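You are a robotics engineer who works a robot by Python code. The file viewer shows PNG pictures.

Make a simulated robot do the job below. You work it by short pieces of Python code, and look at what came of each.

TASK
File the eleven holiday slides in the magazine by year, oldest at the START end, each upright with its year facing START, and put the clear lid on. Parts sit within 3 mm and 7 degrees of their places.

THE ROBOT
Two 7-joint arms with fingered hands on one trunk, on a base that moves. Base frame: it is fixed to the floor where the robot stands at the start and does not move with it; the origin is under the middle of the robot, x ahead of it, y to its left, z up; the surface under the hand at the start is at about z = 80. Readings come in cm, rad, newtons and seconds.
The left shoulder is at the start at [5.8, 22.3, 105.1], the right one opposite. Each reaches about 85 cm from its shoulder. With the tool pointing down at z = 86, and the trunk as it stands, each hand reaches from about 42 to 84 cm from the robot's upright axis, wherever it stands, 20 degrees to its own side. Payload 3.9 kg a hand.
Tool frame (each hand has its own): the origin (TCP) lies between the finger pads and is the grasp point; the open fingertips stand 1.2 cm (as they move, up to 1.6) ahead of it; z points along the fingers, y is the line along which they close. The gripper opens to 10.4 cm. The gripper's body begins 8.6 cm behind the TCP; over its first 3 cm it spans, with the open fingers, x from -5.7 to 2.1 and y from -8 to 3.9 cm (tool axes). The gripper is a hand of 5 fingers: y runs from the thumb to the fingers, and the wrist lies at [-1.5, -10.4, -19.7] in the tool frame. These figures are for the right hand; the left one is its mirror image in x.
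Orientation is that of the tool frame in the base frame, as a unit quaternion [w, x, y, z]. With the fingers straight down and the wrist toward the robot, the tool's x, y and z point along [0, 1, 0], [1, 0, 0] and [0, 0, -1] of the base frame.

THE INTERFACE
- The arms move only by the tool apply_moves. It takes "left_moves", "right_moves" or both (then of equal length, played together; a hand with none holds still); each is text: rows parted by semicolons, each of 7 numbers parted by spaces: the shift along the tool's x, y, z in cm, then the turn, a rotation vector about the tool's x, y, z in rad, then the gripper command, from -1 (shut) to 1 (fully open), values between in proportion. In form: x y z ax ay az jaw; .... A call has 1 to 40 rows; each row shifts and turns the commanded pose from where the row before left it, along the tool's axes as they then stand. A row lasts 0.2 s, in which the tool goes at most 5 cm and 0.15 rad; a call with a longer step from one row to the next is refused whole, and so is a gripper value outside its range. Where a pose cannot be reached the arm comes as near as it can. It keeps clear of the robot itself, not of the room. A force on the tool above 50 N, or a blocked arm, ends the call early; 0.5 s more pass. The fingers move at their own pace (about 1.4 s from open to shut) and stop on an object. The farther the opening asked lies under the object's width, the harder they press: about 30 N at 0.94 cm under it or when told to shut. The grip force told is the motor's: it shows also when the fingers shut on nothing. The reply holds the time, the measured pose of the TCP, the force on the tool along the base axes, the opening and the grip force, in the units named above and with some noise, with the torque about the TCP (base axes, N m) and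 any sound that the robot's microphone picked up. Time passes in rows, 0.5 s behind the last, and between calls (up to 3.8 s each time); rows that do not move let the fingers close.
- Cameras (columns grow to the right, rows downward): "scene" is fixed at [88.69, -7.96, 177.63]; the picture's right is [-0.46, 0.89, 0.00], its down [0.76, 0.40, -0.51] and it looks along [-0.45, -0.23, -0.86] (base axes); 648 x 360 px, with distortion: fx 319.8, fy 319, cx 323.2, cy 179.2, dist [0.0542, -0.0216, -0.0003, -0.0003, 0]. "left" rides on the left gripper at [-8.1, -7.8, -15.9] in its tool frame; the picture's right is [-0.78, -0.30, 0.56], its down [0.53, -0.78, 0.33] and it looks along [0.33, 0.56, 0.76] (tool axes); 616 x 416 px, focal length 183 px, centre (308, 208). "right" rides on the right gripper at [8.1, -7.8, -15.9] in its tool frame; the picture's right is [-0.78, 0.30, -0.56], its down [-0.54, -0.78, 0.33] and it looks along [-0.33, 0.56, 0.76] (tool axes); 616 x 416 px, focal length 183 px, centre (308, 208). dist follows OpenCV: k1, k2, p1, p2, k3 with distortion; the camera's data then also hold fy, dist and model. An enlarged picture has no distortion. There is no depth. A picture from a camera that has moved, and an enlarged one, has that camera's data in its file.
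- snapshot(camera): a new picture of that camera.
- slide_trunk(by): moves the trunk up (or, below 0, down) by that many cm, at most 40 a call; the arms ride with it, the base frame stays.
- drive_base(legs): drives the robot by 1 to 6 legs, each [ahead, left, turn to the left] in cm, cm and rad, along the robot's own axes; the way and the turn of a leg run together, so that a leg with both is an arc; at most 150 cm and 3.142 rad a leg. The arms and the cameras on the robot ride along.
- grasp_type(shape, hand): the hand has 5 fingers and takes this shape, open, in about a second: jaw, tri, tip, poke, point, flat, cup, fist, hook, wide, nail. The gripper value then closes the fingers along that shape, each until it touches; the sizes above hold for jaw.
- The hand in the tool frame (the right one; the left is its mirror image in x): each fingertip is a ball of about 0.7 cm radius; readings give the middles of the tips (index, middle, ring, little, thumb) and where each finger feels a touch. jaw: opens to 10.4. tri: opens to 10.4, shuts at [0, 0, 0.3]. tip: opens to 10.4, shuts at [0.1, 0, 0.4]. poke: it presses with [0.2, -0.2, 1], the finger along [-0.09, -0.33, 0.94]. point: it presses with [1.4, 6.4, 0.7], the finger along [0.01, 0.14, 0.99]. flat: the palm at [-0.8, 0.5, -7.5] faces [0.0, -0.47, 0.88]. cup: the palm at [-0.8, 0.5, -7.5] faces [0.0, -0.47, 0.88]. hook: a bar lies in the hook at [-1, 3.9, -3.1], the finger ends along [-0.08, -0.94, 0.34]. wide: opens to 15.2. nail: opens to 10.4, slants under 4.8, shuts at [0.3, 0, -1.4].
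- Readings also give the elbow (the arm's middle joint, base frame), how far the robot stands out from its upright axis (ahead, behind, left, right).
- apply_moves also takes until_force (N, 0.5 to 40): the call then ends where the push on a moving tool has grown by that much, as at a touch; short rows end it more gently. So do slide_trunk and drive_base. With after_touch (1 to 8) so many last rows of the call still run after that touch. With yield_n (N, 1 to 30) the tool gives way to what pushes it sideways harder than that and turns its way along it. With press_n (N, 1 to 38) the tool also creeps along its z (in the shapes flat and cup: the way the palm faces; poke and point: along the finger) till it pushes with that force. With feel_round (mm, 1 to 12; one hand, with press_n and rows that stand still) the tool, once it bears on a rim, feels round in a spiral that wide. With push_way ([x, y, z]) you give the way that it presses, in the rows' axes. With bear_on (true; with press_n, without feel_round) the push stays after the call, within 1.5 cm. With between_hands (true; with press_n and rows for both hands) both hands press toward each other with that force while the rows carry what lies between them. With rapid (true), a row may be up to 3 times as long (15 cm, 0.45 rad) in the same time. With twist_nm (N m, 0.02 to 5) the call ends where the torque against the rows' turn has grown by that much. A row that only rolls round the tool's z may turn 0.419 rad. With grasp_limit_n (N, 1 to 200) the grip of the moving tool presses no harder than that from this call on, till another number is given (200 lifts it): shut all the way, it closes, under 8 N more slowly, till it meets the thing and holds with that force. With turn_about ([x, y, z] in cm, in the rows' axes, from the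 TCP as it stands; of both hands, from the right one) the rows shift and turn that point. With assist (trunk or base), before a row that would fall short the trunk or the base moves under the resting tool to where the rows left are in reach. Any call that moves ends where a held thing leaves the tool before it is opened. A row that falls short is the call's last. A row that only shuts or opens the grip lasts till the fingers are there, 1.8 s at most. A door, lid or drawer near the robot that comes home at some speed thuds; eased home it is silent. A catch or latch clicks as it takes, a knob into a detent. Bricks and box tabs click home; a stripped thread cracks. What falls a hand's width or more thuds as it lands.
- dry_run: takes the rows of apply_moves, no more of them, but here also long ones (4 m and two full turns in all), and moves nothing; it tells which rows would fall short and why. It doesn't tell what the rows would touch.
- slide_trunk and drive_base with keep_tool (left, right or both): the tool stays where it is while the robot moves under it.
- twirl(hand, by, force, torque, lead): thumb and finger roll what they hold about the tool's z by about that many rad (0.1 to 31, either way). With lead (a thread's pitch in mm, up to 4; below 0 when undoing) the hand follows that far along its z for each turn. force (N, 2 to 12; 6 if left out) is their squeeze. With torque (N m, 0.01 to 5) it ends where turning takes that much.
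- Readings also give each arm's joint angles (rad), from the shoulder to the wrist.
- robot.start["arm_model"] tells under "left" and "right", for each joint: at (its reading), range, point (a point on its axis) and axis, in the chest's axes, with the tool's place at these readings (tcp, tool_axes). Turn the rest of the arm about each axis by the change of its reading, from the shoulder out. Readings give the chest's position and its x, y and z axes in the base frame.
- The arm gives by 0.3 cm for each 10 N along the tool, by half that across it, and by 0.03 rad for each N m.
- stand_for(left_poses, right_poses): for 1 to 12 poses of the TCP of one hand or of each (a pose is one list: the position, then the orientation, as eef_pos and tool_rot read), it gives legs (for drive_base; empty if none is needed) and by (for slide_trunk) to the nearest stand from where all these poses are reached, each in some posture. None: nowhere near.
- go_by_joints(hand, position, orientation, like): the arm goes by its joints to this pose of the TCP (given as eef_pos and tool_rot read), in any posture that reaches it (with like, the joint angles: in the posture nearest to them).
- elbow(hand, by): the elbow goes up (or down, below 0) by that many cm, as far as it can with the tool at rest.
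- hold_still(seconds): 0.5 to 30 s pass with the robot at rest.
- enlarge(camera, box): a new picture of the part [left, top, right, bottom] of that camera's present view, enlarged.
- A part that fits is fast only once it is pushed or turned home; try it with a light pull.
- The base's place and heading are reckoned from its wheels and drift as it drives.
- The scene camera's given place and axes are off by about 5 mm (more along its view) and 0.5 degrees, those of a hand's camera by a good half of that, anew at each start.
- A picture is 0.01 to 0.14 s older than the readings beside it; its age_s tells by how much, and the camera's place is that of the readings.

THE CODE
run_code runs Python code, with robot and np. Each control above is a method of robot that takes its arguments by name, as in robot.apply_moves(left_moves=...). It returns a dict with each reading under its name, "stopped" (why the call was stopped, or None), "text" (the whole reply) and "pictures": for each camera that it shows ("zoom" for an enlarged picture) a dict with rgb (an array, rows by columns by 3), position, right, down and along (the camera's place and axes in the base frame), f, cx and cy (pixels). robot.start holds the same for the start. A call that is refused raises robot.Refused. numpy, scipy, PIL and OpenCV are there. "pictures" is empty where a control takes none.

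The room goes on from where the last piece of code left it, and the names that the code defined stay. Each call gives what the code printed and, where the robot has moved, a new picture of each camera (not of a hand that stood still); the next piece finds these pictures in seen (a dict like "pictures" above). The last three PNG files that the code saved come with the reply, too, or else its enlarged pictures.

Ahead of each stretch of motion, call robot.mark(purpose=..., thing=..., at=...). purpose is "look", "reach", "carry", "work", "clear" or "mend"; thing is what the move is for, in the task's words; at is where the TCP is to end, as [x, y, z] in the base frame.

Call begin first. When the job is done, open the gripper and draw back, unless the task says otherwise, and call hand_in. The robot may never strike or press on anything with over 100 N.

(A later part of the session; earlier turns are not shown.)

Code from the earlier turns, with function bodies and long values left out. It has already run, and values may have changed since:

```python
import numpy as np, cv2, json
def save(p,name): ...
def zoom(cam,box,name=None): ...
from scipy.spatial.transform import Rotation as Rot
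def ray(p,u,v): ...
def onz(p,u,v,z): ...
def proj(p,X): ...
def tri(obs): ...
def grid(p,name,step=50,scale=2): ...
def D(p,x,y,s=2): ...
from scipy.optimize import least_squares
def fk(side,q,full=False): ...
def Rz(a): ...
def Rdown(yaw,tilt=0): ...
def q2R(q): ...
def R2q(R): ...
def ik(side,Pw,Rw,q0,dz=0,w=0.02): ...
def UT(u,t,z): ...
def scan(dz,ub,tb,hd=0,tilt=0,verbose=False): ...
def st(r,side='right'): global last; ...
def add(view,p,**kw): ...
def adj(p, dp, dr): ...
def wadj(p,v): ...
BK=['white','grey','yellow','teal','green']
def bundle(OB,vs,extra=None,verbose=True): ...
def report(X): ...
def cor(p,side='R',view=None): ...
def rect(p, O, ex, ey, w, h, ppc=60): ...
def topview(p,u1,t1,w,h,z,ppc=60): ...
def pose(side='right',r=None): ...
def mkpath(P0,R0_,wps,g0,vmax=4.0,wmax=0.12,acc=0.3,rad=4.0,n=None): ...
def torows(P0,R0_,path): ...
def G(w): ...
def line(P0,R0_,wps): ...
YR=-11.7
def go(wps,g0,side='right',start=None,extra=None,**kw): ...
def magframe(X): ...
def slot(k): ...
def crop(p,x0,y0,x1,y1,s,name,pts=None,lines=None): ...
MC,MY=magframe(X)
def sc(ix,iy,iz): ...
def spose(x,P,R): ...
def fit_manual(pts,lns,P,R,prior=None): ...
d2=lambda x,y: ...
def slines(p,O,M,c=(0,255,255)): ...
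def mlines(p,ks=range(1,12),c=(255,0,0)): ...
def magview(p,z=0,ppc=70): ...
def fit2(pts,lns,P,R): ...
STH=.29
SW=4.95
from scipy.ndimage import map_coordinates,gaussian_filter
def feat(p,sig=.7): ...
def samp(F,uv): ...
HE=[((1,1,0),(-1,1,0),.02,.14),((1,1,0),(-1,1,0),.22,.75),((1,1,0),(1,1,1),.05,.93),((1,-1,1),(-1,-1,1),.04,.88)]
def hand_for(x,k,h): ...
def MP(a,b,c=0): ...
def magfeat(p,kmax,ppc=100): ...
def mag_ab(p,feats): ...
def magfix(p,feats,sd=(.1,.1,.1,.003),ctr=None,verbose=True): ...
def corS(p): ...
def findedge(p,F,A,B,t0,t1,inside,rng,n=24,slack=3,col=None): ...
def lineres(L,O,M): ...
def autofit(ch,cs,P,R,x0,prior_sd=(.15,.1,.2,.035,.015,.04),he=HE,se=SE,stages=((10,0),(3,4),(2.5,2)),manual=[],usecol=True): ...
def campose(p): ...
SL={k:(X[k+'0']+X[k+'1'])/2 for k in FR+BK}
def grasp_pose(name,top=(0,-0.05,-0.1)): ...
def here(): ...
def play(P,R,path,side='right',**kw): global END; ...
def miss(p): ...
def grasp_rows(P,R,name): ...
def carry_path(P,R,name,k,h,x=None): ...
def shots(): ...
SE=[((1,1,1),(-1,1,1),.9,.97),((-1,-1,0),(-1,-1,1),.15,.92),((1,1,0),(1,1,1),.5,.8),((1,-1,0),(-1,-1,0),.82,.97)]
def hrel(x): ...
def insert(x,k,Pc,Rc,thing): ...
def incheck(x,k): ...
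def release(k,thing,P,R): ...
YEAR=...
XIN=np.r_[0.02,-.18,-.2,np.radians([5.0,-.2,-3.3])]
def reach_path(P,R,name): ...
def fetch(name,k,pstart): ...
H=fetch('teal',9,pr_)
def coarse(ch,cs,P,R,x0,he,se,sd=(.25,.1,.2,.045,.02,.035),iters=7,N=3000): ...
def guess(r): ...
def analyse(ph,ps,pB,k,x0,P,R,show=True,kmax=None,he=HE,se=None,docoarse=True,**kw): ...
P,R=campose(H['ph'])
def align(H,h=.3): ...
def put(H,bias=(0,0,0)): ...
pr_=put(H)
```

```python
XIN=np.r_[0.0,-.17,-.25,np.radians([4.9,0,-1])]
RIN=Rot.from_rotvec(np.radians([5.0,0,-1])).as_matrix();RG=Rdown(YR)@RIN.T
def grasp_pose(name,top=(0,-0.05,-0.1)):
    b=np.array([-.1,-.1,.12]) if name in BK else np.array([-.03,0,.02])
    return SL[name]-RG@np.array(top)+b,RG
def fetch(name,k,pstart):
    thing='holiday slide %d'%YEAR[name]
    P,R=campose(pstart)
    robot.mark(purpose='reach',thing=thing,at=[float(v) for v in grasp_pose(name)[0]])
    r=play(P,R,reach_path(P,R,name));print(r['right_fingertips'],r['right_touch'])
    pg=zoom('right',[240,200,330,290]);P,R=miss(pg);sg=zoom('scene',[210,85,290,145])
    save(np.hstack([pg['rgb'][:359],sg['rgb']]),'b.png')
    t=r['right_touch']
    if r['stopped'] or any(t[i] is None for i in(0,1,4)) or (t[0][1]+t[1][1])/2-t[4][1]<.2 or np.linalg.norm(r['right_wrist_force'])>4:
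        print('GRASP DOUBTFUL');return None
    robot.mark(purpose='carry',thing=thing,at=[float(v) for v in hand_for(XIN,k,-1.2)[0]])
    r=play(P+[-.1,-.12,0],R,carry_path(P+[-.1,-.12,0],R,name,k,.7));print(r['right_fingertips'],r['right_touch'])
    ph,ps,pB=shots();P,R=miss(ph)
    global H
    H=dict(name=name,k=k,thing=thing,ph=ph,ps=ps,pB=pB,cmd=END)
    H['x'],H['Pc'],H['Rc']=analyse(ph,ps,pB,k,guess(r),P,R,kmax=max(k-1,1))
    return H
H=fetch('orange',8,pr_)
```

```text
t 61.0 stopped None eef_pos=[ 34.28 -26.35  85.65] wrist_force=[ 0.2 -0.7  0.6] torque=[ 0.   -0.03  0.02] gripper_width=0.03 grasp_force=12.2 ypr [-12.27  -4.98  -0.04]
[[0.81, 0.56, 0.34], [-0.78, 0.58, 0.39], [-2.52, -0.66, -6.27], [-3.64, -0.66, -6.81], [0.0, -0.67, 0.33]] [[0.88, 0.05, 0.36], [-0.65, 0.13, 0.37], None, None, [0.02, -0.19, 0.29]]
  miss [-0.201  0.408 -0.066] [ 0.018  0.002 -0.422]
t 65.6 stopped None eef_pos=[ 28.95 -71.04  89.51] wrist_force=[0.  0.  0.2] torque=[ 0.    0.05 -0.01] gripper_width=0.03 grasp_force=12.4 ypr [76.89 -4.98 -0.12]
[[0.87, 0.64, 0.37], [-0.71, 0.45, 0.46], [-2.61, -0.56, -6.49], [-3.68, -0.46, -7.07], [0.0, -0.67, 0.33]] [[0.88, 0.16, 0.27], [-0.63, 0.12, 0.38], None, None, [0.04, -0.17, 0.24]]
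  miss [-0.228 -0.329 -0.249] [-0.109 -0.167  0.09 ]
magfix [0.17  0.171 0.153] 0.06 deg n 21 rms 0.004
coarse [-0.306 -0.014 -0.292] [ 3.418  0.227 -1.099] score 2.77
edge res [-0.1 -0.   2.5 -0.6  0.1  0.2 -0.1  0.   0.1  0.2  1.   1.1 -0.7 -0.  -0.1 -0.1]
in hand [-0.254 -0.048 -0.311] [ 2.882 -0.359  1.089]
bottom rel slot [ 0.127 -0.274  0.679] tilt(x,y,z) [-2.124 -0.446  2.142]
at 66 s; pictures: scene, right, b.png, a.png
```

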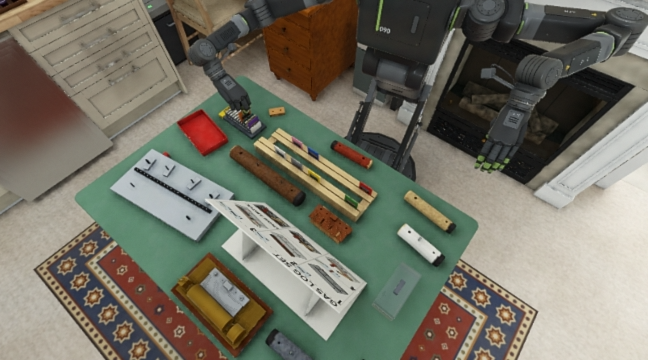

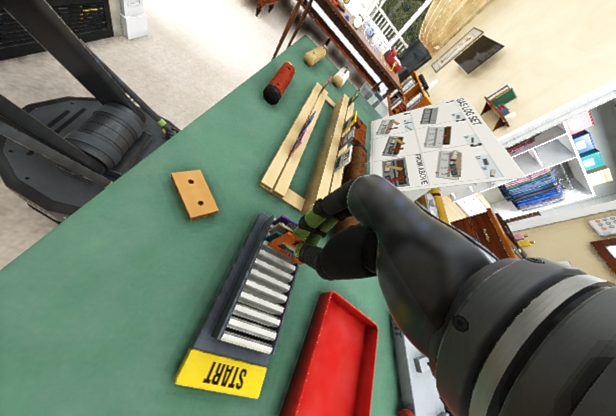

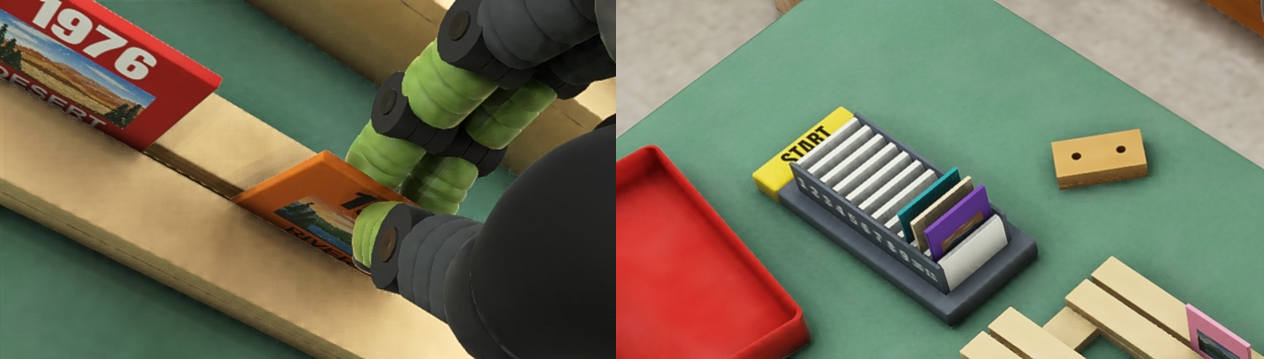

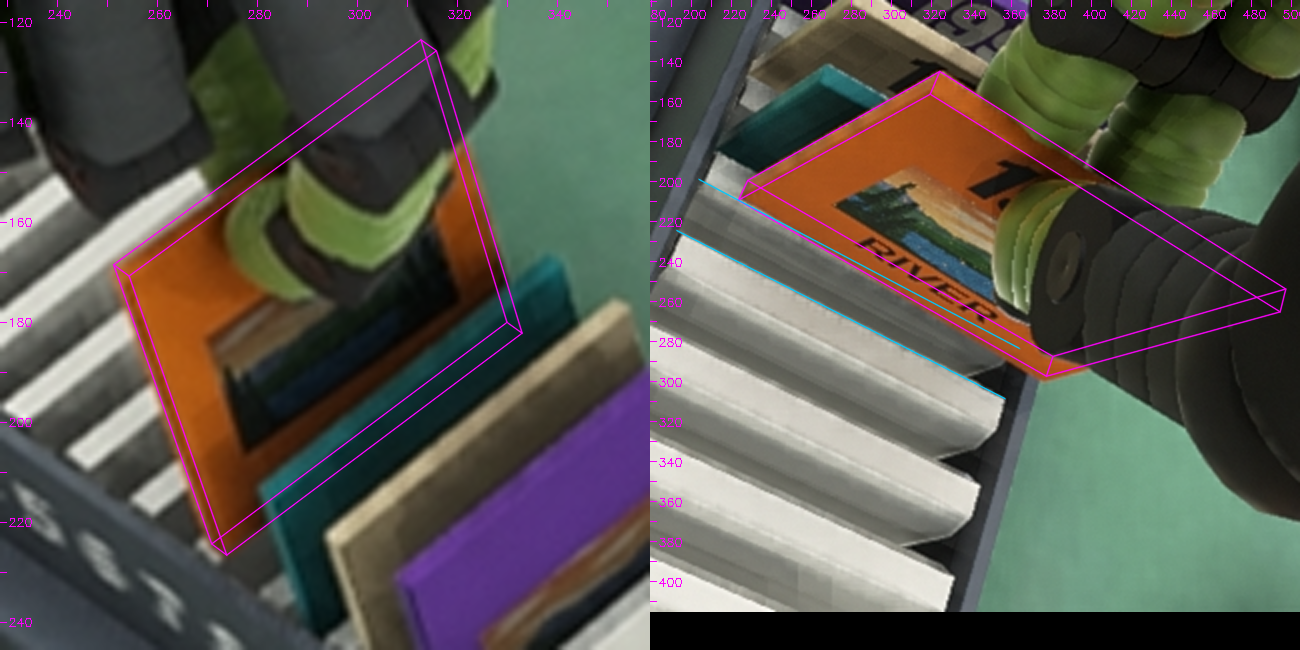

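```python
def analyse(ph,ps,pB,k,x0,P,R,show=True,kmax=None,he=HE,se=None,docoarse=True,**kw):
    se=se or SE
    v,app,ctr=magfix(cor(pB),magfeat(cor(pB),kmax or k),sd=(.15,.15,.15,.003),ctr=P.copy())
    ch=app(cor(ph),v);cs=corS(ps);Pc=P+v[:3];Rc=Rot.from_rotvec([0,0,v[3]]).as_matrix()@R
    x1=coarse(ch,cs,Pc,Rc,x0,he,se) if docoarse else x0
    x,L=autofit(ch,cs,Pc,Rc,x1,he=he,se=se,stages=((5,2),(5,2),(4,1.5),(2.5,1.5)),prior_sd=(.25,.15,.25,.06,.03,.1),**kw)
    O,M=spose(x,Pc,Rc)
    print('bottom rel slot',Rz(-MY)@(O+M@sc(0,0,1)-slot(k)),'tilt(x,y,z)',np.degrees(Rot.from_matrix(Rdown(MY).T@M).as_rotvec()))
    if show:
        c=proj(cs,O+M@sc(0,0,.6))[0].astype(int);x0_,y0_=max(c[0]-65,0),max(c[1]-65,0)
        a=crop(cs,x0_,y0_,x0_+130,y0_+130,5,None,lines=slines(cs,O,M,(255,0,255)))
        b=crop(ch,190,120,406,336,3,None,lines=slines(ch,O,M,(255,0,255))+mlines(ch,[k],(0,200,255)))
        im=np.zeros((650,1300,3),np.uint8);im[:a.shape[0],:a.shape[1]]=a;im[:b.shape[0],650:650+b.shape[1]]=b;save(im,'a.png')
    return x,Pc,Rc
P,R=campose(H['ph'])
H['x'],H['Pc'],H['Rc']=analyse(H['ph'],H['ps'],H['pB'],8,H['x'],P,R,kmax=7,docoarse=False)
print(H['Pc'],last['right_eef_pos'],H['cmd'][0])
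```

```text
magfix [0.169 0.171 0.156] 0.06 deg n 21 rms 0.004
edge res [-0.3  0.1  1.2 -0.4  0.  -0.  -0.3  0.1  0.2  0.3  0.2 -0.2 -0.1  0.1 -0.3 -0.2]
in hand [-0.281 -0.063 -0.243] [ 2.662 -0.54   2.55 ]
bottom rel slot [ 0.135 -0.313  0.614] tilt(x,y,z) [-2.343 -0.565  3.613]
[ 28.974 -71.189  89.643] [28.95, -71.04, 89.51] [ 29.033 -71.031  89.736]
at 66 s; pictures: a.png
```

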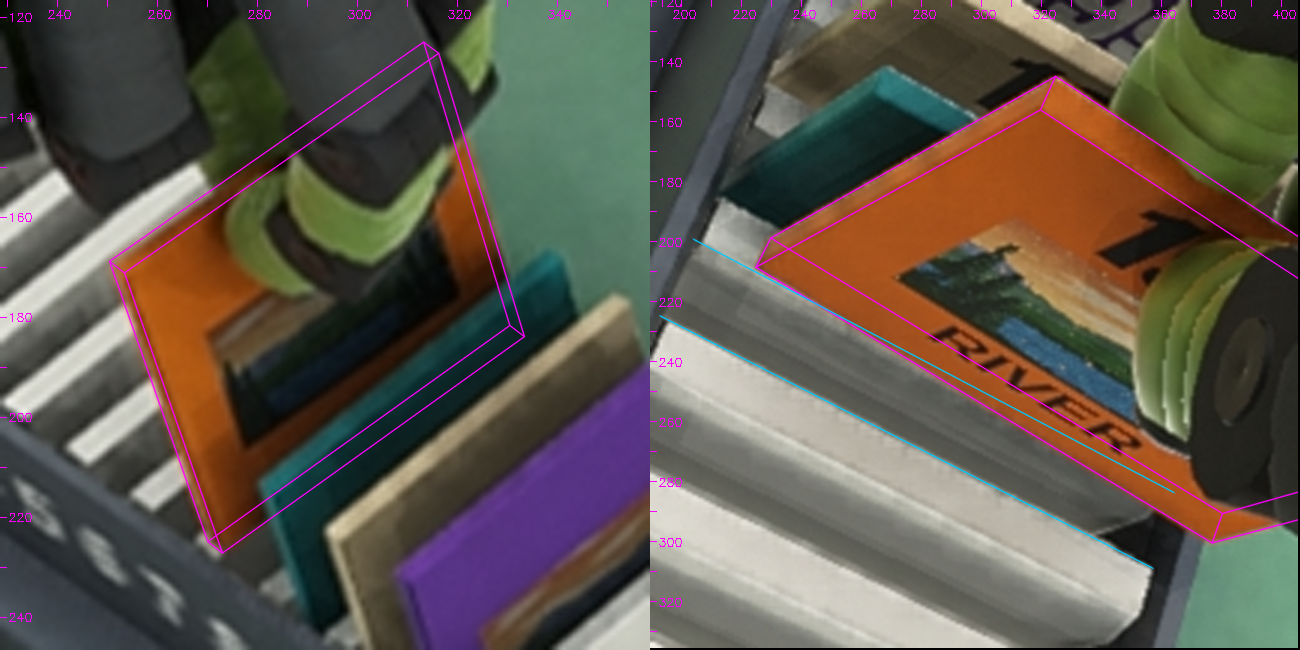

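```python
def offs(H):
    O,M=spose(H['x'],H['Pc'],H['Rc'])
    return Rz(-MY)@(O+M@sc(0,0,1)-slot(H['k'])),np.degrees(Rot.from_matrix(Rdown(MY).T@M).as_rotvec())
def align(H,h=.3,bias=(.04,.07,0)):
    x,k=H['x'],H['k'];P2,R2=hand_for(x,k,h);Pc=H['Pc']+np.array(bias)
    robot.mark(purpose='carry',thing=H['thing'],at=[float(v) for v in hand_for(x,k,-1.1)[0]])
    r=play(Pc,H['Rc'],mkpath(Pc,H['Rc'],[(P2,R2,-1)],-1,vmax=.6,wmax=.08,acc=.6)+[(P2,R2,-1)]);print(r['right_touch'])
    H['ph'],H['ps'],H['pB']=shots();P,R=miss(H['ph'])
    H['x'],H['Pc'],H['Rc']=analyse(H['ph'],H['ps'],H['pB'],k,x,P,R,kmax=max(k-1,1),docoarse=False)
    d=H['x']-x;return np.abs(d[:3]).max()<.15 and np.degrees(np.abs(d[3:]).max())<1.5
def finish(H):
    same=align(H);o,t=offs(H)
    if same and np.abs(o[:2]).max()<.2 and np.abs(t).max()<2: return put(H)
    print('CHECK FIRST')
pr_=finish(H)
```

```text
t 66.9 stopped None eef_pos=[ 28.68 -71.16  89.32] wrist_force=[ 0.6  0.1 -0.4] torque=[ 0.03  0.   -0.02] gripper_width=0.03 grasp_force=11.9 ypr [80.   -2.6   0.57]
[[0.95, 0.22, 0.32], [-0.68, 0.07, 0.46], None, None, [0.05, -0.12, 0.24]]
  miss [-0.072 -0.126 -0.031] [-0.089  0.181  0.292]
magfix [-0.009 -0.004  0.068] -0.01 deg n 21 rms 0.005
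edge res [-0.3  0.1  1.1 -0.5  0.  -0.1 -0.2  0.1  0.1  0.2  0.7 -0.3 -0.6  0.1 -0.2 -0.1]
in hand [-0.281 -0.066 -0.246] [ 2.659 -0.655  2.715]
bottom rel slot [-0.142  0.058  0.339] tilt(x,y,z) [-0.082  0.087  0.458]
release at -1.09
t 68.5 stopped None eef_pos=[ 28.8  -70.91  87.9 ] wrist_force=[-0.3 -0.2  0.4] torque=[-0.03  0.04 -0.01] gripper_width=0.03 grasp_force=12.0 ypr [80.57 -2.7   0.68]
[[0.89, 0.23, 0.26], [-0.65, 0.1, 0.41], None, None, [0.03, -0.2, 0.37]]
  miss [ 0.117 -0.007  0.008] [-0.064 -0.048 -0.011]
slip px [-1  0] 0.98
t 70.0 stopped None eef_pos=[ 28.81 -70.91  87.9 ] wrist_force=[ 0.6 -0.6  0. ] torque=[ 0.01 -0.02 -0.03] gripper_width=1.54 grasp_force=0.1 ypr [80.57 -2.7   0.68]
at 70 s; pictures: scene, right, a.png, b.png, c.png
```

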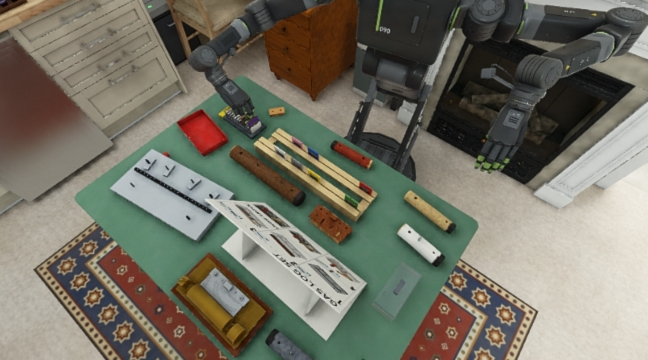

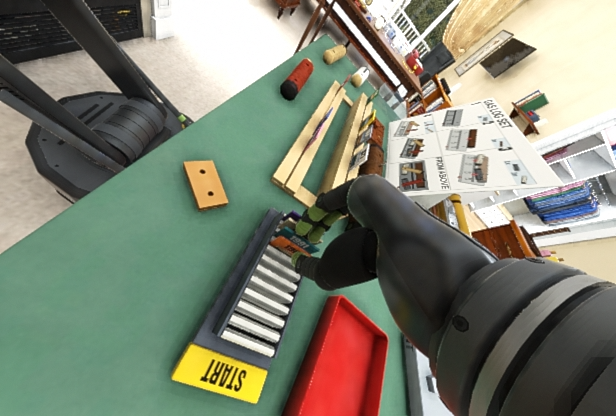

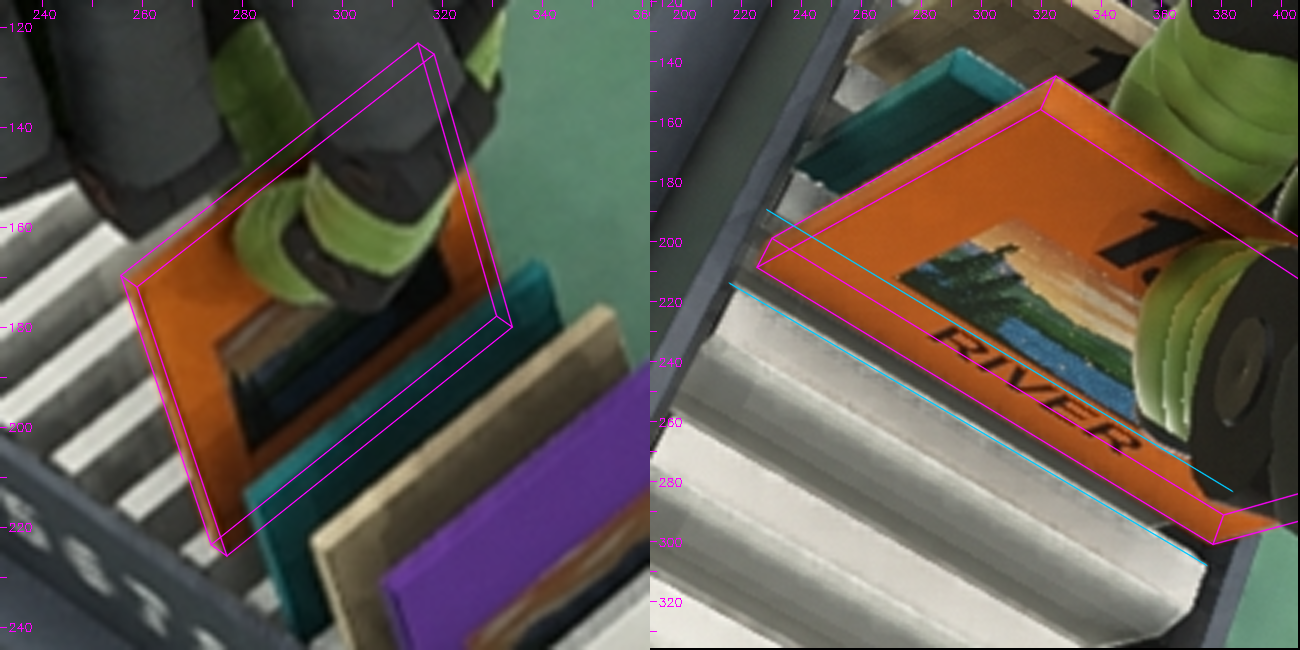

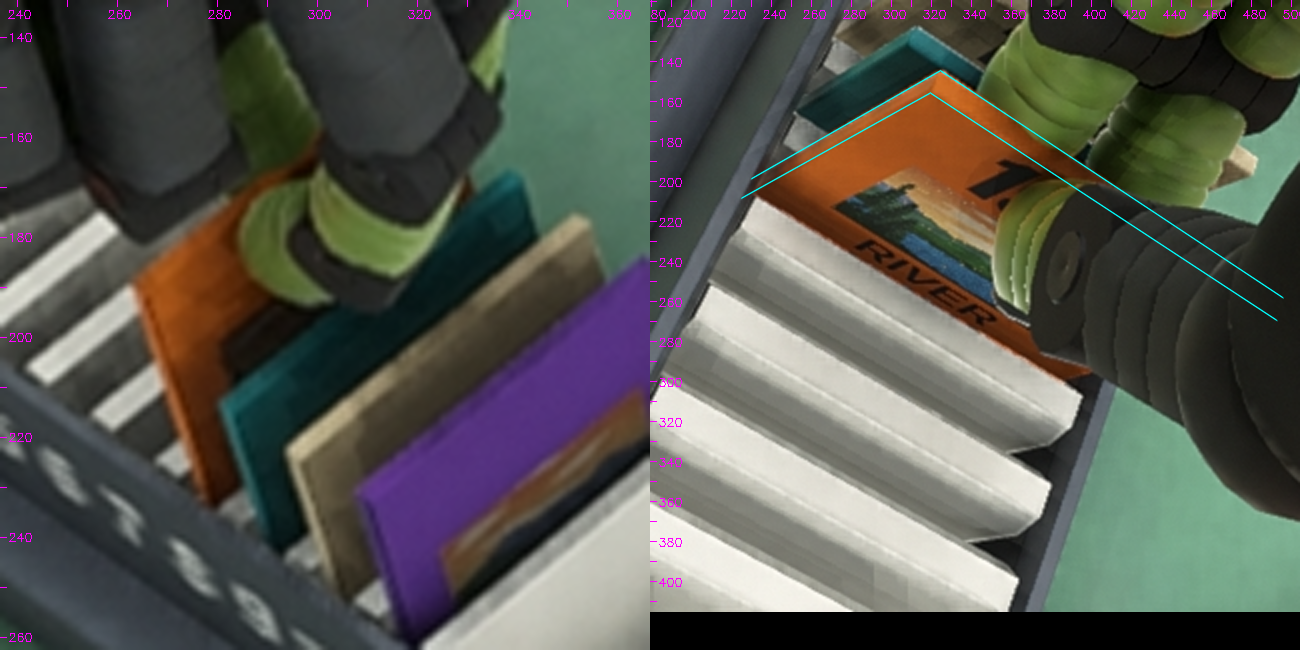

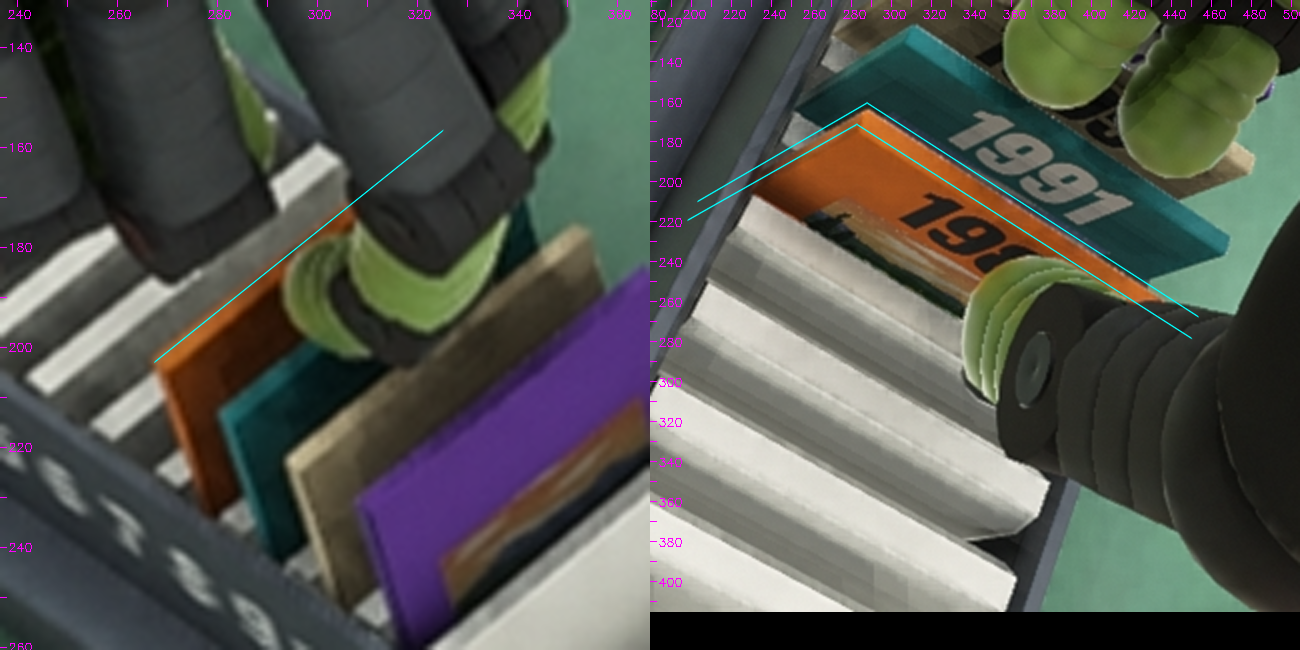

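```python
def avgpose(p):
    P,R=campose(p);P2,R2=pose()
    return (P+P2)/2,R@Rot.from_rotvec(Rot.from_matrix(R.T@R2).as_rotvec()/2).as_matrix()
XIN=np.r_[-0.05,-.14,-.27,np.radians([4.3,0,0])]
RIN=Rot.from_rotvec(np.radians([4.7,0,0])).as_matrix();RG=Rdown(YR)@RIN.T
def grasp_pose(name,top=(0,-0.05,-0.1)):
    b=np.array([-.03,-.15,.1]) if name in BK else np.array([0,-.12,.02])
    return SL[name]-RG@np.array(top)+b,RG
def fetch(name,k,pstart):
    thing='holiday slide %d'%YEAR[name]
    P,R=avgpose(pstart)
    robot.mark(purpose='reach',thing=thing,at=[float(v) for v in grasp_pose(name)[0]])
    r=play(P,R,reach_path(P,R,name));print(r['right_fingertips'],r['right_touch'])
    pg=zoom('right',[240,200,330,290]);miss(pg);P,R=avgpose(pg);sg=zoom('scene',[210,85,290,145])
    save(np.hstack([pg['rgb'][:359],sg['rgb']]),'b.png')
    t=r['right_touch']
    if r['stopped'] or any(t[i] is None for i in(0,1,4)) or (t[0][1]+t[1][1])/2-t[4][1]<.17 or np.linalg.norm(r['right_wrist_force'])>4:
        print('GRASP DOUBTFUL');return None
    robot.mark(purpose='carry',thing=thing,at=[float(v) for v in hand_for(XIN,k,-1.2)[0]])
    P=P+[-.1,-.15,0]
    r=play(P,R,carry_path(P,R,name,k,.7));print(r['right_fingertips'],r['right_touch'])
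    ph,ps,pB=shots();P,R=miss(ph)
    global H
    H=dict(name=name,k=k,thing=thing,ph=ph,ps=ps,pB=pB,cmd=END)
    H['x'],H['Pc'],H['Rc']=analyse(ph,ps,pB,k,guess(r),P,R,kmax=max(k-1,1))
    return H
H=fetch('grey',7,pr_)
```

```text
t 75.7 stopped None eef_pos=[ 39.81 -43.32  89.11] wrist_force=[-0.4 -0.3 -0.4] torque=[-0.02  0.02  0.01] gripper_width=0.03 grasp_force=12.4 ypr [-11.53  -4.65  -0.1 ]
[[0.91, 0.52, 0.33], [-0.88, 0.47, 0.46], [-2.44, -0.63, -6.0], [-3.56, -0.76, -6.66], [-0.01, -0.85, 0.31]] [[0.93, 0.05, 0.46], [-0.82, 0.02, 0.26], None, None, [-0.04, -0.27, 0.3]]
  miss [ 0.004  0.259 -0.084] [-0.079  0.172 -0.162]
t 80.2 stopped None eef_pos=[ 28.64 -72.25  89.67] wrist_force=[-0.8 -0.1 -0.6] torque=[ 0.03  0.   -0.05] gripper_width=0.03 grasp_force=11.7 ypr [77.59 -4.15 -0.01]
[[0.91, 0.52, 0.33], [-0.76, 0.53, 0.36], [-2.44, -0.46, -6.47], [-3.69, -0.49, -6.98], [-0.01, -0.85, 0.31]] [[0.92, 0.0, 0.41], [-0.81, 0.04, 0.28], None, None, [0.11, -0.3, 0.38]]
  miss [-0.08  -0.087  0.02 ] [0.178 0.058 0.165]
magfix [0.086 0.018 0.042] 0.02 deg n 18 rms 0.003
coarse [-0.099 -0.125 -0.111] [-0.303 -0.025 -1.839] score 1.73
edge res [-0.3 -0.   1.9 -0.2 -0.2 -0.8 -1.3  0.3  0.3  0.4 -1.  -1.  -0.6  0.1 -0.2 -0.6]
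in hand [-0.169 -0.095 -0.066] [-0.998 -0.383  0.108]
bottom rel slot [ 0.436 -0.168  0.582] tilt(x,y,z) [-5.12  -0.315  0.27 ]
at 80 s; pictures: scene, right, b.png, a.png
```

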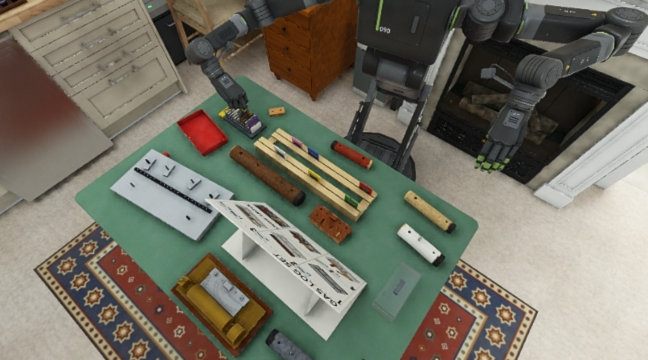

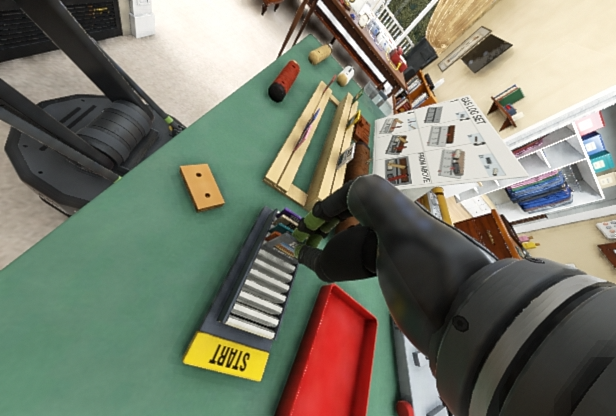

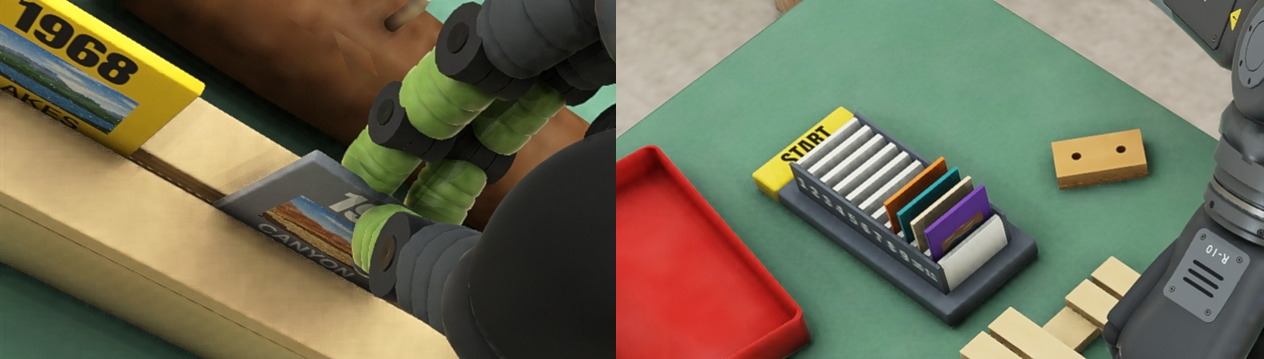

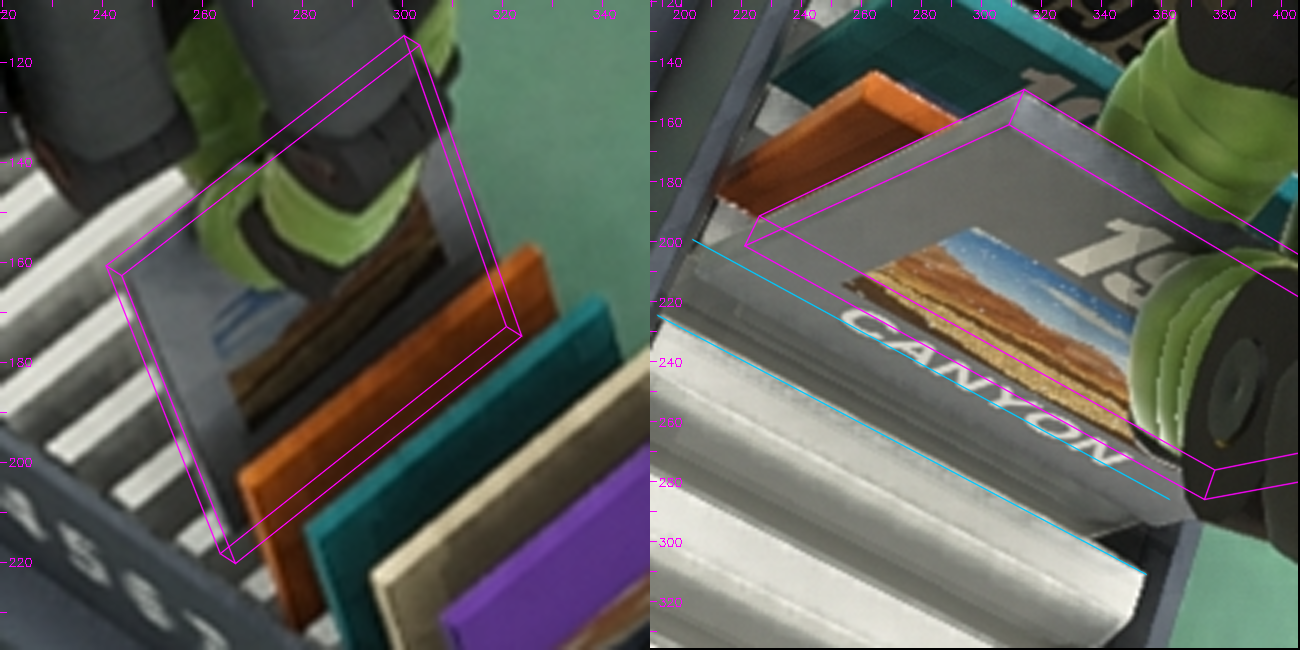

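```python
def stretch(p,lo,hi):
    q=dict(p);q['rgb']=np.clip((p['rgb'].astype(np.float32)-lo)/(hi-lo)*255,0,255).astype(np.uint8);return q
crop(stretch(H['ph'],40,150),200,135,400,315,6,'a.png');
crop(stretch(H['ps'],20,170),225,130,335,235,9,'b.png');
```

```text
at 80 s; pictures: a.png, b.png
```

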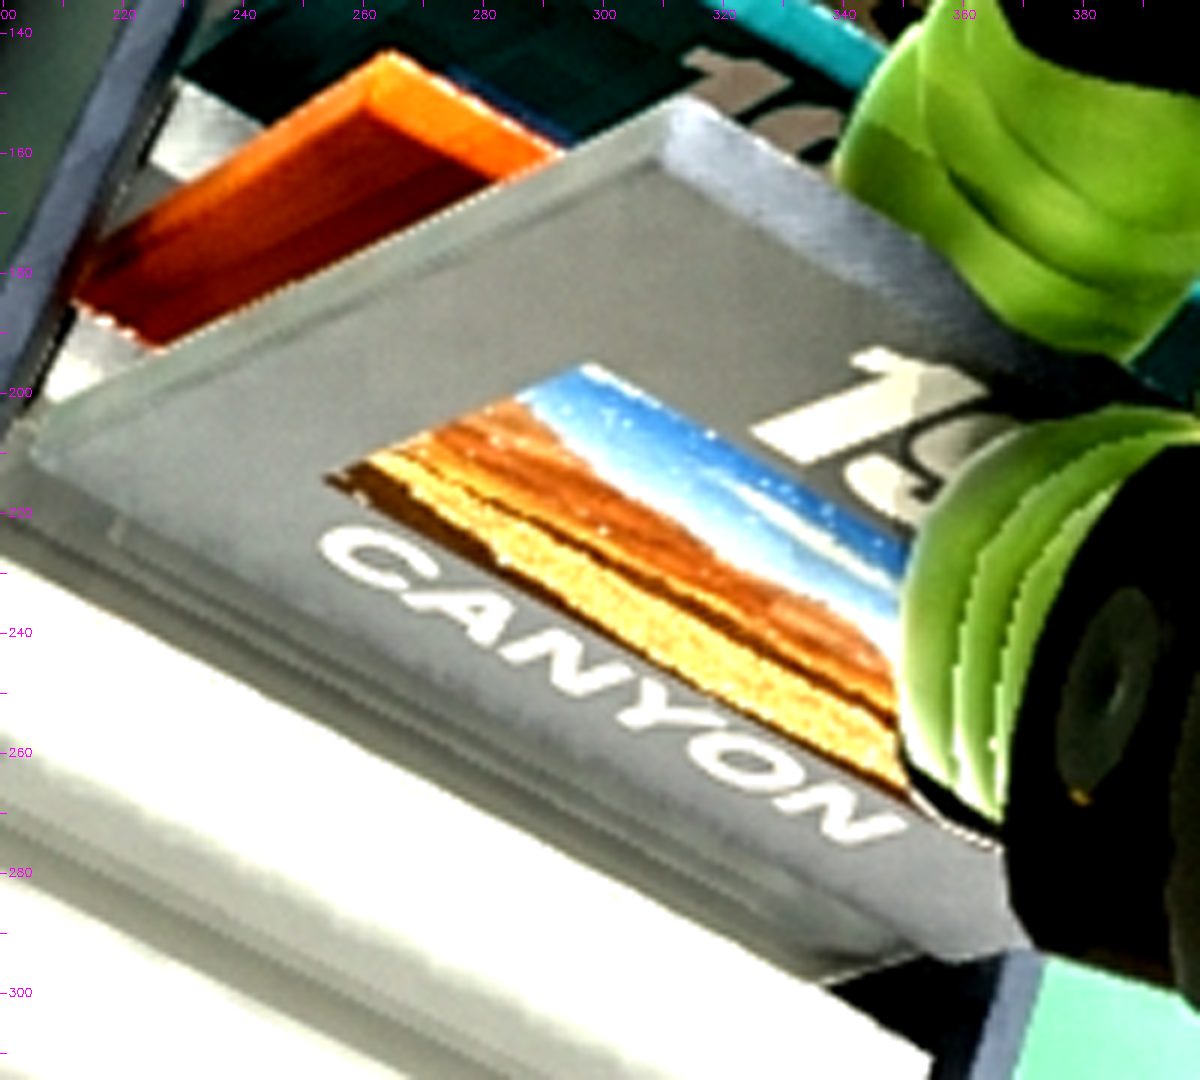

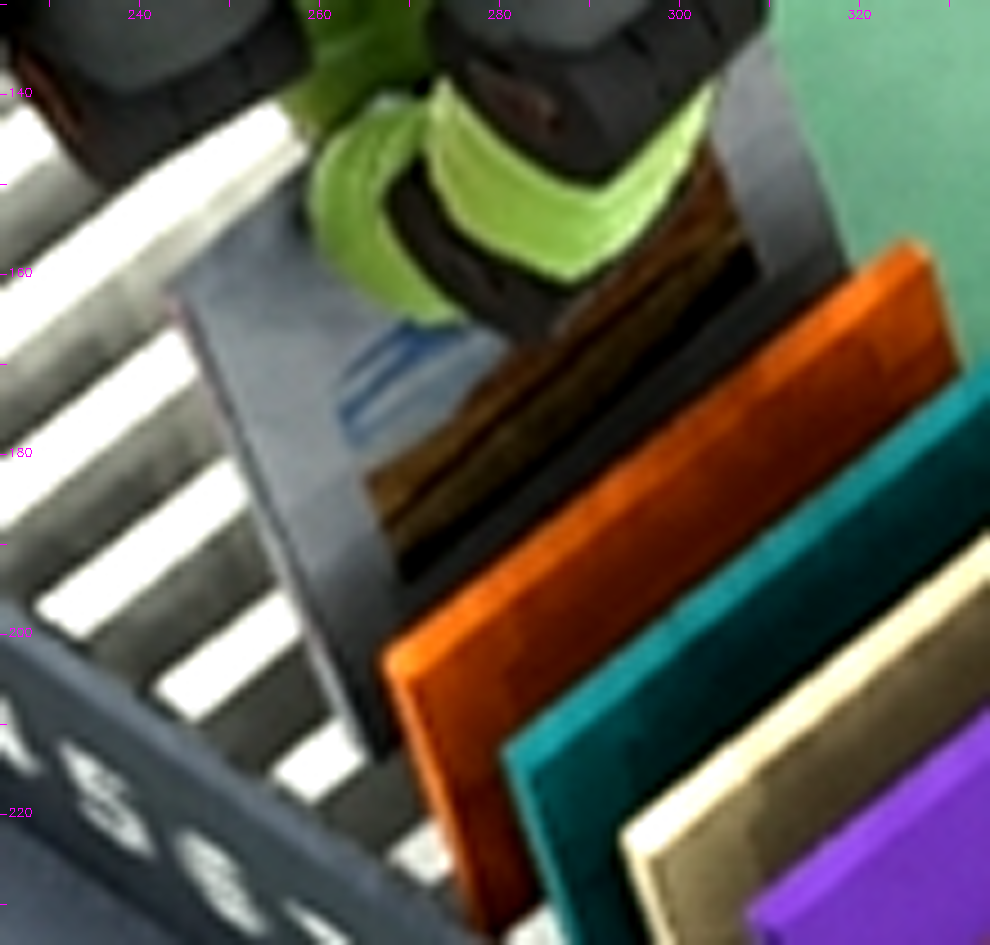

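```python
P,R=campose(H['ph'])
def manual_fit(H,hand_lines,scene_lines=(),x0=None,he=None,se=None):
    P,R=campose(H['ph']);k=H['k']
    v,app,ctr=magfix(cor(H['pB']),magfeat(cor(H['pB']),max(k-1,1)),sd=(.15,.15,.15,.003),ctr=P.copy(),verbose=False)
    ch=app(cor(H['ph']),v);cs=corS(H['ps'])
    man=[(ch,a,b,uv) for a,b,uv in hand_lines]+[(cs,a,b,uv) for a,b,uv in scene_lines]
    H['x'],H['Pc'],H['Rc']=analyse(H['ph'],H['ps'],H['pB'],k,x0,P,R,kmax=max(k-1,1),docoarse=False,he=he,se=se,manual=man)
    return ch,cs
BOT=((1,-1,1),(-1,-1,1))
gl=[(*BOT,(204.2,211.3)),(*BOT,(357.6,295.4)),(*BOT,(280,252.8))]
ch,cs=manual_fit(H,gl,[((1,1,1),(-1,1,1),(266.9,214.0))],x0=np.r_[-.05,-.13,-.2,np.radians([1,0,0])],he=HE[:3],se=SE[1:])
O,M=spose(H['x'],H['Pc'],H['Rc'])
def onface(p,uv,O,M,side):
    o,d=ray(p,*uv);n=M[:,1];Q=o+d*((O+side*STH/2*n-o)@n)/(d@n);q=M.T@(Q-O);return q[0]/(SW/2),q[2]/SW
print(onface(ch,(297.1,195.4),O,M,-1),onface(ch,(253.4,214.6),O,M,-1))
print(onface(cs,(225+403/9-.44,130+586/9-.44),O,M,1),onface(cs,(225+762/9-.44,130+280/9-.44),O,M,1))
```

```text
magfix [0.086 0.018 0.042] 0.02 deg n 18 rms 0.003
edge res [-0.1 -0.1  1.1 -0.5 -0.3  0.4 -0.3  0.4 -0.1  0.2 -0.3 -0.1 -0.1  0.2 -0.   0.5]
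in hand [-0.104 -0.139 -0.115] [ 3.894  2.914 -0.984]
bottom rel slot [-0.035  0.18   0.615] tilt(x,y,z) [-0.232  2.945 -0.944]
(np.float64(0.7029446885076158), np.float64(0.33242326263363964)) (np.float64(0.6995645157186821), np.float64(0.7451227723805365))
(np.float64(-0.7111774384342041), np.float64(0.7408031161368243)) (np.float64(0.7112024081839204), np.float64(0.7608692349009568))
at 80 s; pictures: a.png
```

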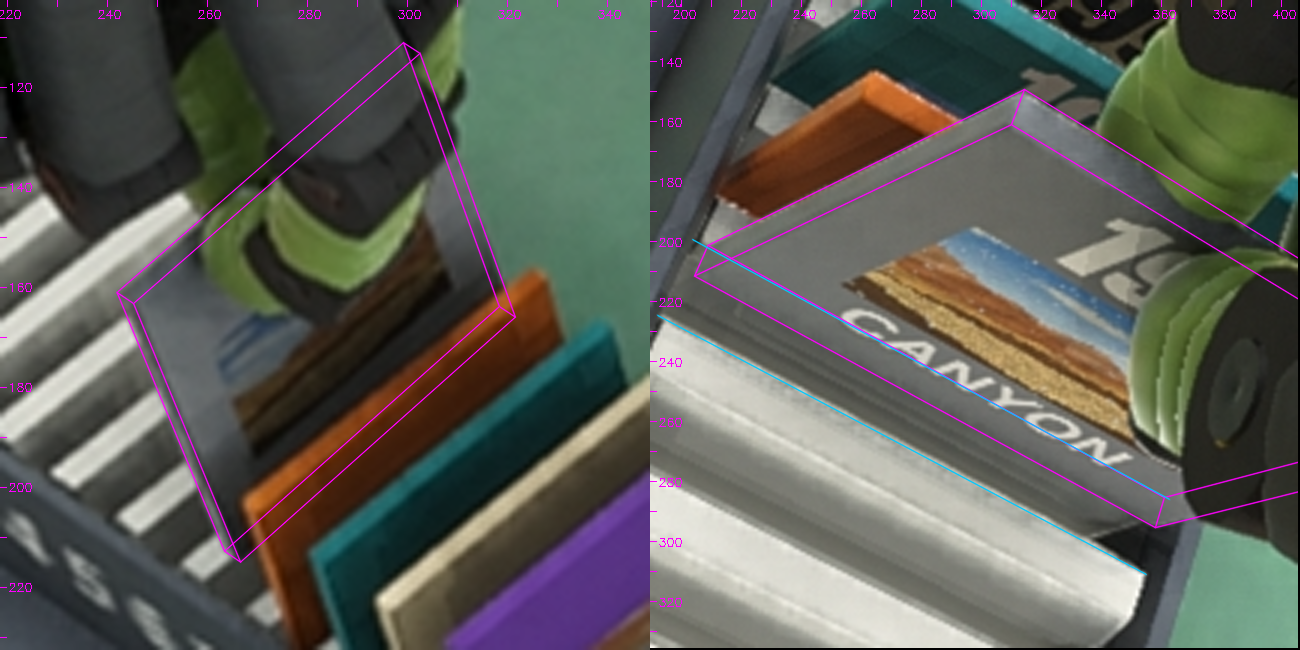

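```python
WH=[((.705,-1,.747),(-.705,-1,.747),.06,.8),((.705,-1,.332),(-.705,-1,.332),.05,.4),((.705,-1,.332),(.705,-1,.747),.1,.9)]
WS=[((.705,1,.747),(-.705,1,.747),.08,.92)]
def autofit(ch,cs,P,R,x0,prior_sd=(.15,.1,.2,.035,.015,.04),he=HE,se=SE,stages=((10,0),(3,4),(2.5,2)),manual=[],usecol=True,win=True):
    Fh,Fs=feat(ch),feat(cs);x=np.array(x0,float)
    for rh,rs in stages:
        O,M=spose(x,P,R);L=[]
        ch_col=np.median(samp(Fh,proj(ch,np.array([O+M@sc(a,-1,c) for a in(.8,.88) for c in(.2,.35,.5,.65,.8)]))),0)
        cs_col=np.median(samp(Fs,proj(cs,np.array([O+M@sc(a,1,c) for a in(-.88,-.8) for c in(.3,.4,.5,.6,.7,.8)]))),0)
        for p,F,E,rg,col in((ch,Fh,he,rh,ch_col),(cs,Fs,se,rs,cs_col))+(((ch,Fh,WH,min(rh,3),None),(cs,Fs,WS,min(rs,1.5),None)) if win else ()):
            if not rg: continue
            for c0,c1,t0,t1 in E:
                u,v,s=findedge(p,F,O+M@sc(*c0),O+M@sc(*c1),t0,t1,O+M@sc(0,0,.5),rg,slack=min(3,rg/2)*min(1,(t1-t0)*1.5),col=col if usecol else None)
                L+=[(p,c0,c1,u),(p,c0,c1,v)]
        L+=manual
        s=least_squares(lambda x:np.r_[lineres(L,*spose(x,P,R))/.7,(x-x0)/prior_sd],x,loss='soft_l1');x=s.x
    print('edge res',(s.fun[:-6]*.7).round(1));print('in hand',x[:3],np.degrees(x[3:]))
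    return x,L
ch,cs=manual_fit(H,gl,[((1,1,1),(-1,1,1),(266.9,214.0))],x0=H['x'],he=HE[:3],se=SE[1:])
def slip(H,pi):
    O,M=spose(H['x'],*campose(pi));c=proj(cor(pi),O+M@sc(.35,-1,.4))[0].astype(int)
    T=H['ph']['rgb'][c[1]-18:c[1]+22,c[0]-30:c[0]+18];res=cv2.matchTemplate(np.ascontiguousarray(pi['rgb'][c[1]-48:c[1]+52,c[0]-60:c[0]+48]),np.ascontiguousarray(T),cv2.TM_CCOEFF_NORMED)
    _,mx,_,loc=cv2.minMaxLoc(res);sh=np.array(loc)-30;print('slip px',sh,round(mx,2));return np.linalg.norm(sh),mx
def align(H,h=.3,bias=(.02,.04,0)):
    x,k=H['x'],H['k'];P2,R2=hand_for(x,k,h);Pc=H['Pc']+np.array(bias)
    robot.mark(purpose='carry',thing=H['thing'],at=[float(v) for v in hand_for(x,k,-1.1)[0]])
    r=play(Pc,H['Rc'],mkpath(Pc,H['Rc'],[(P2,R2,-1)],-1,vmax=.6,wmax=.08,acc=.6)+[(P2,R2,-1)])
    ph,ps,pB=shots();P,R=miss(ph);s,mx=slip(H,ph);H['ph'],H['ps'],H['pB']=ph,ps,pB
    v,app,ctr=magfix(cor(pB),magfeat(cor(pB),max(k-1,1)),sd=(.15,.15,.15,.003),ctr=P.copy())
    H['Pc']=P+v[:3];H['Rc']=Rot.from_rotvec([0,0,v[3]]).as_matrix()@R
    O,M=spose(x,H['Pc'],H['Rc']);cs=corS(ps);ch=app(cor(ph),v);print('offsets',*offs(H))
    c=proj(cs,O+M@sc(0,0,.6))[0].astype(int);x0_,y0_=max(c[0]-65,0),max(c[1]-65,0)
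    a=crop(cs,x0_,y0_,x0_+130,y0_+130,5,None,lines=slines(cs,O,M,(255,0,255)))
    b=crop(ch,190,120,406,336,3,None,lines=slines(ch,O,M,(255,0,255))+mlines(ch,[k],(0,200,255)))
    im=np.zeros((650,1300,3),np.uint8);im[:a.shape[0],:a.shape[1]]=a;im[:b.shape[0],650:650+b.shape[1]]=b;save(im,'a.png')
    return s<=1.5 and mx>.8
o,t=offs(H)
if np.abs(o[:2]-[-.035,.18]).max()<.08: pr_=finish(H)
```

```text
magfix [0.086 0.018 0.042] 0.02 deg n 18 rms 0.003
edge res [ 0.  -0.1  1.4 -0.2 -0.2  0.5 -0.8  0.7  0.2 -0.2 -0.1  0.   0.5 -1.7 -0.2 -0.4 -0.1 -0.1 -0.1 -0.3 -0.3  0.7  0.2  0.6]
in hand [-0.101 -0.129 -0.115] [ 3.943  2.786 -1.15 ]
bottom rel slot [-0.029  0.172  0.615] tilt(x,y,z) [-0.182  2.812 -1.104]
t 81.1 stopped None eef_pos=[ 28.65 -72.05  89.37] wrist_force=[ 0.1 -0.8 -0.2] torque=[-0.01 -0.01  0.02] gripper_width=0.03 grasp_force=11.8 ypr [76.66 -4.29 -3.08]
  miss [ 0.017  0.138 -0.051] [-0.374 -0.324  0.029]
slip px [0 0] 1.0
magfix [-0.03  -0.103  0.078] 0.03 deg n 18 rms 0.005
offsets [ 0.062 -0.008  0.327] [-0.37  -0.329  0.004]
release at -1.22
t 82.6 stopped None eef_pos=[ 28.65 -72.09  87.92] wrist_force=[-0.3  1.3 -0.1] torque=[-0.03  0.    0.  ] gripper_width=0.03 grasp_force=11.5 ypr [76.64 -3.9  -2.78]
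[[0.88, 0.03, 0.39], [-0.79, -0.02, 0.29], None, None, [0.11, -0.33, 0.21]]
  miss [-0.068 -0.021 -0.092] [0.022 0.062 0.107]
slip px [0 0] 0.99
t 84.4 stopped None eef_pos=[ 28.65 -72.1   87.94] wrist_force=[-0.2  0.3  0.2] torque=[ 0.06 -0.02 -0.01] gripper_width=1.45 grasp_force=0.0 ypr [76.64 -3.9  -2.78]
at 84 s; pictures: scene, right, a.png, b.png, c.png
```

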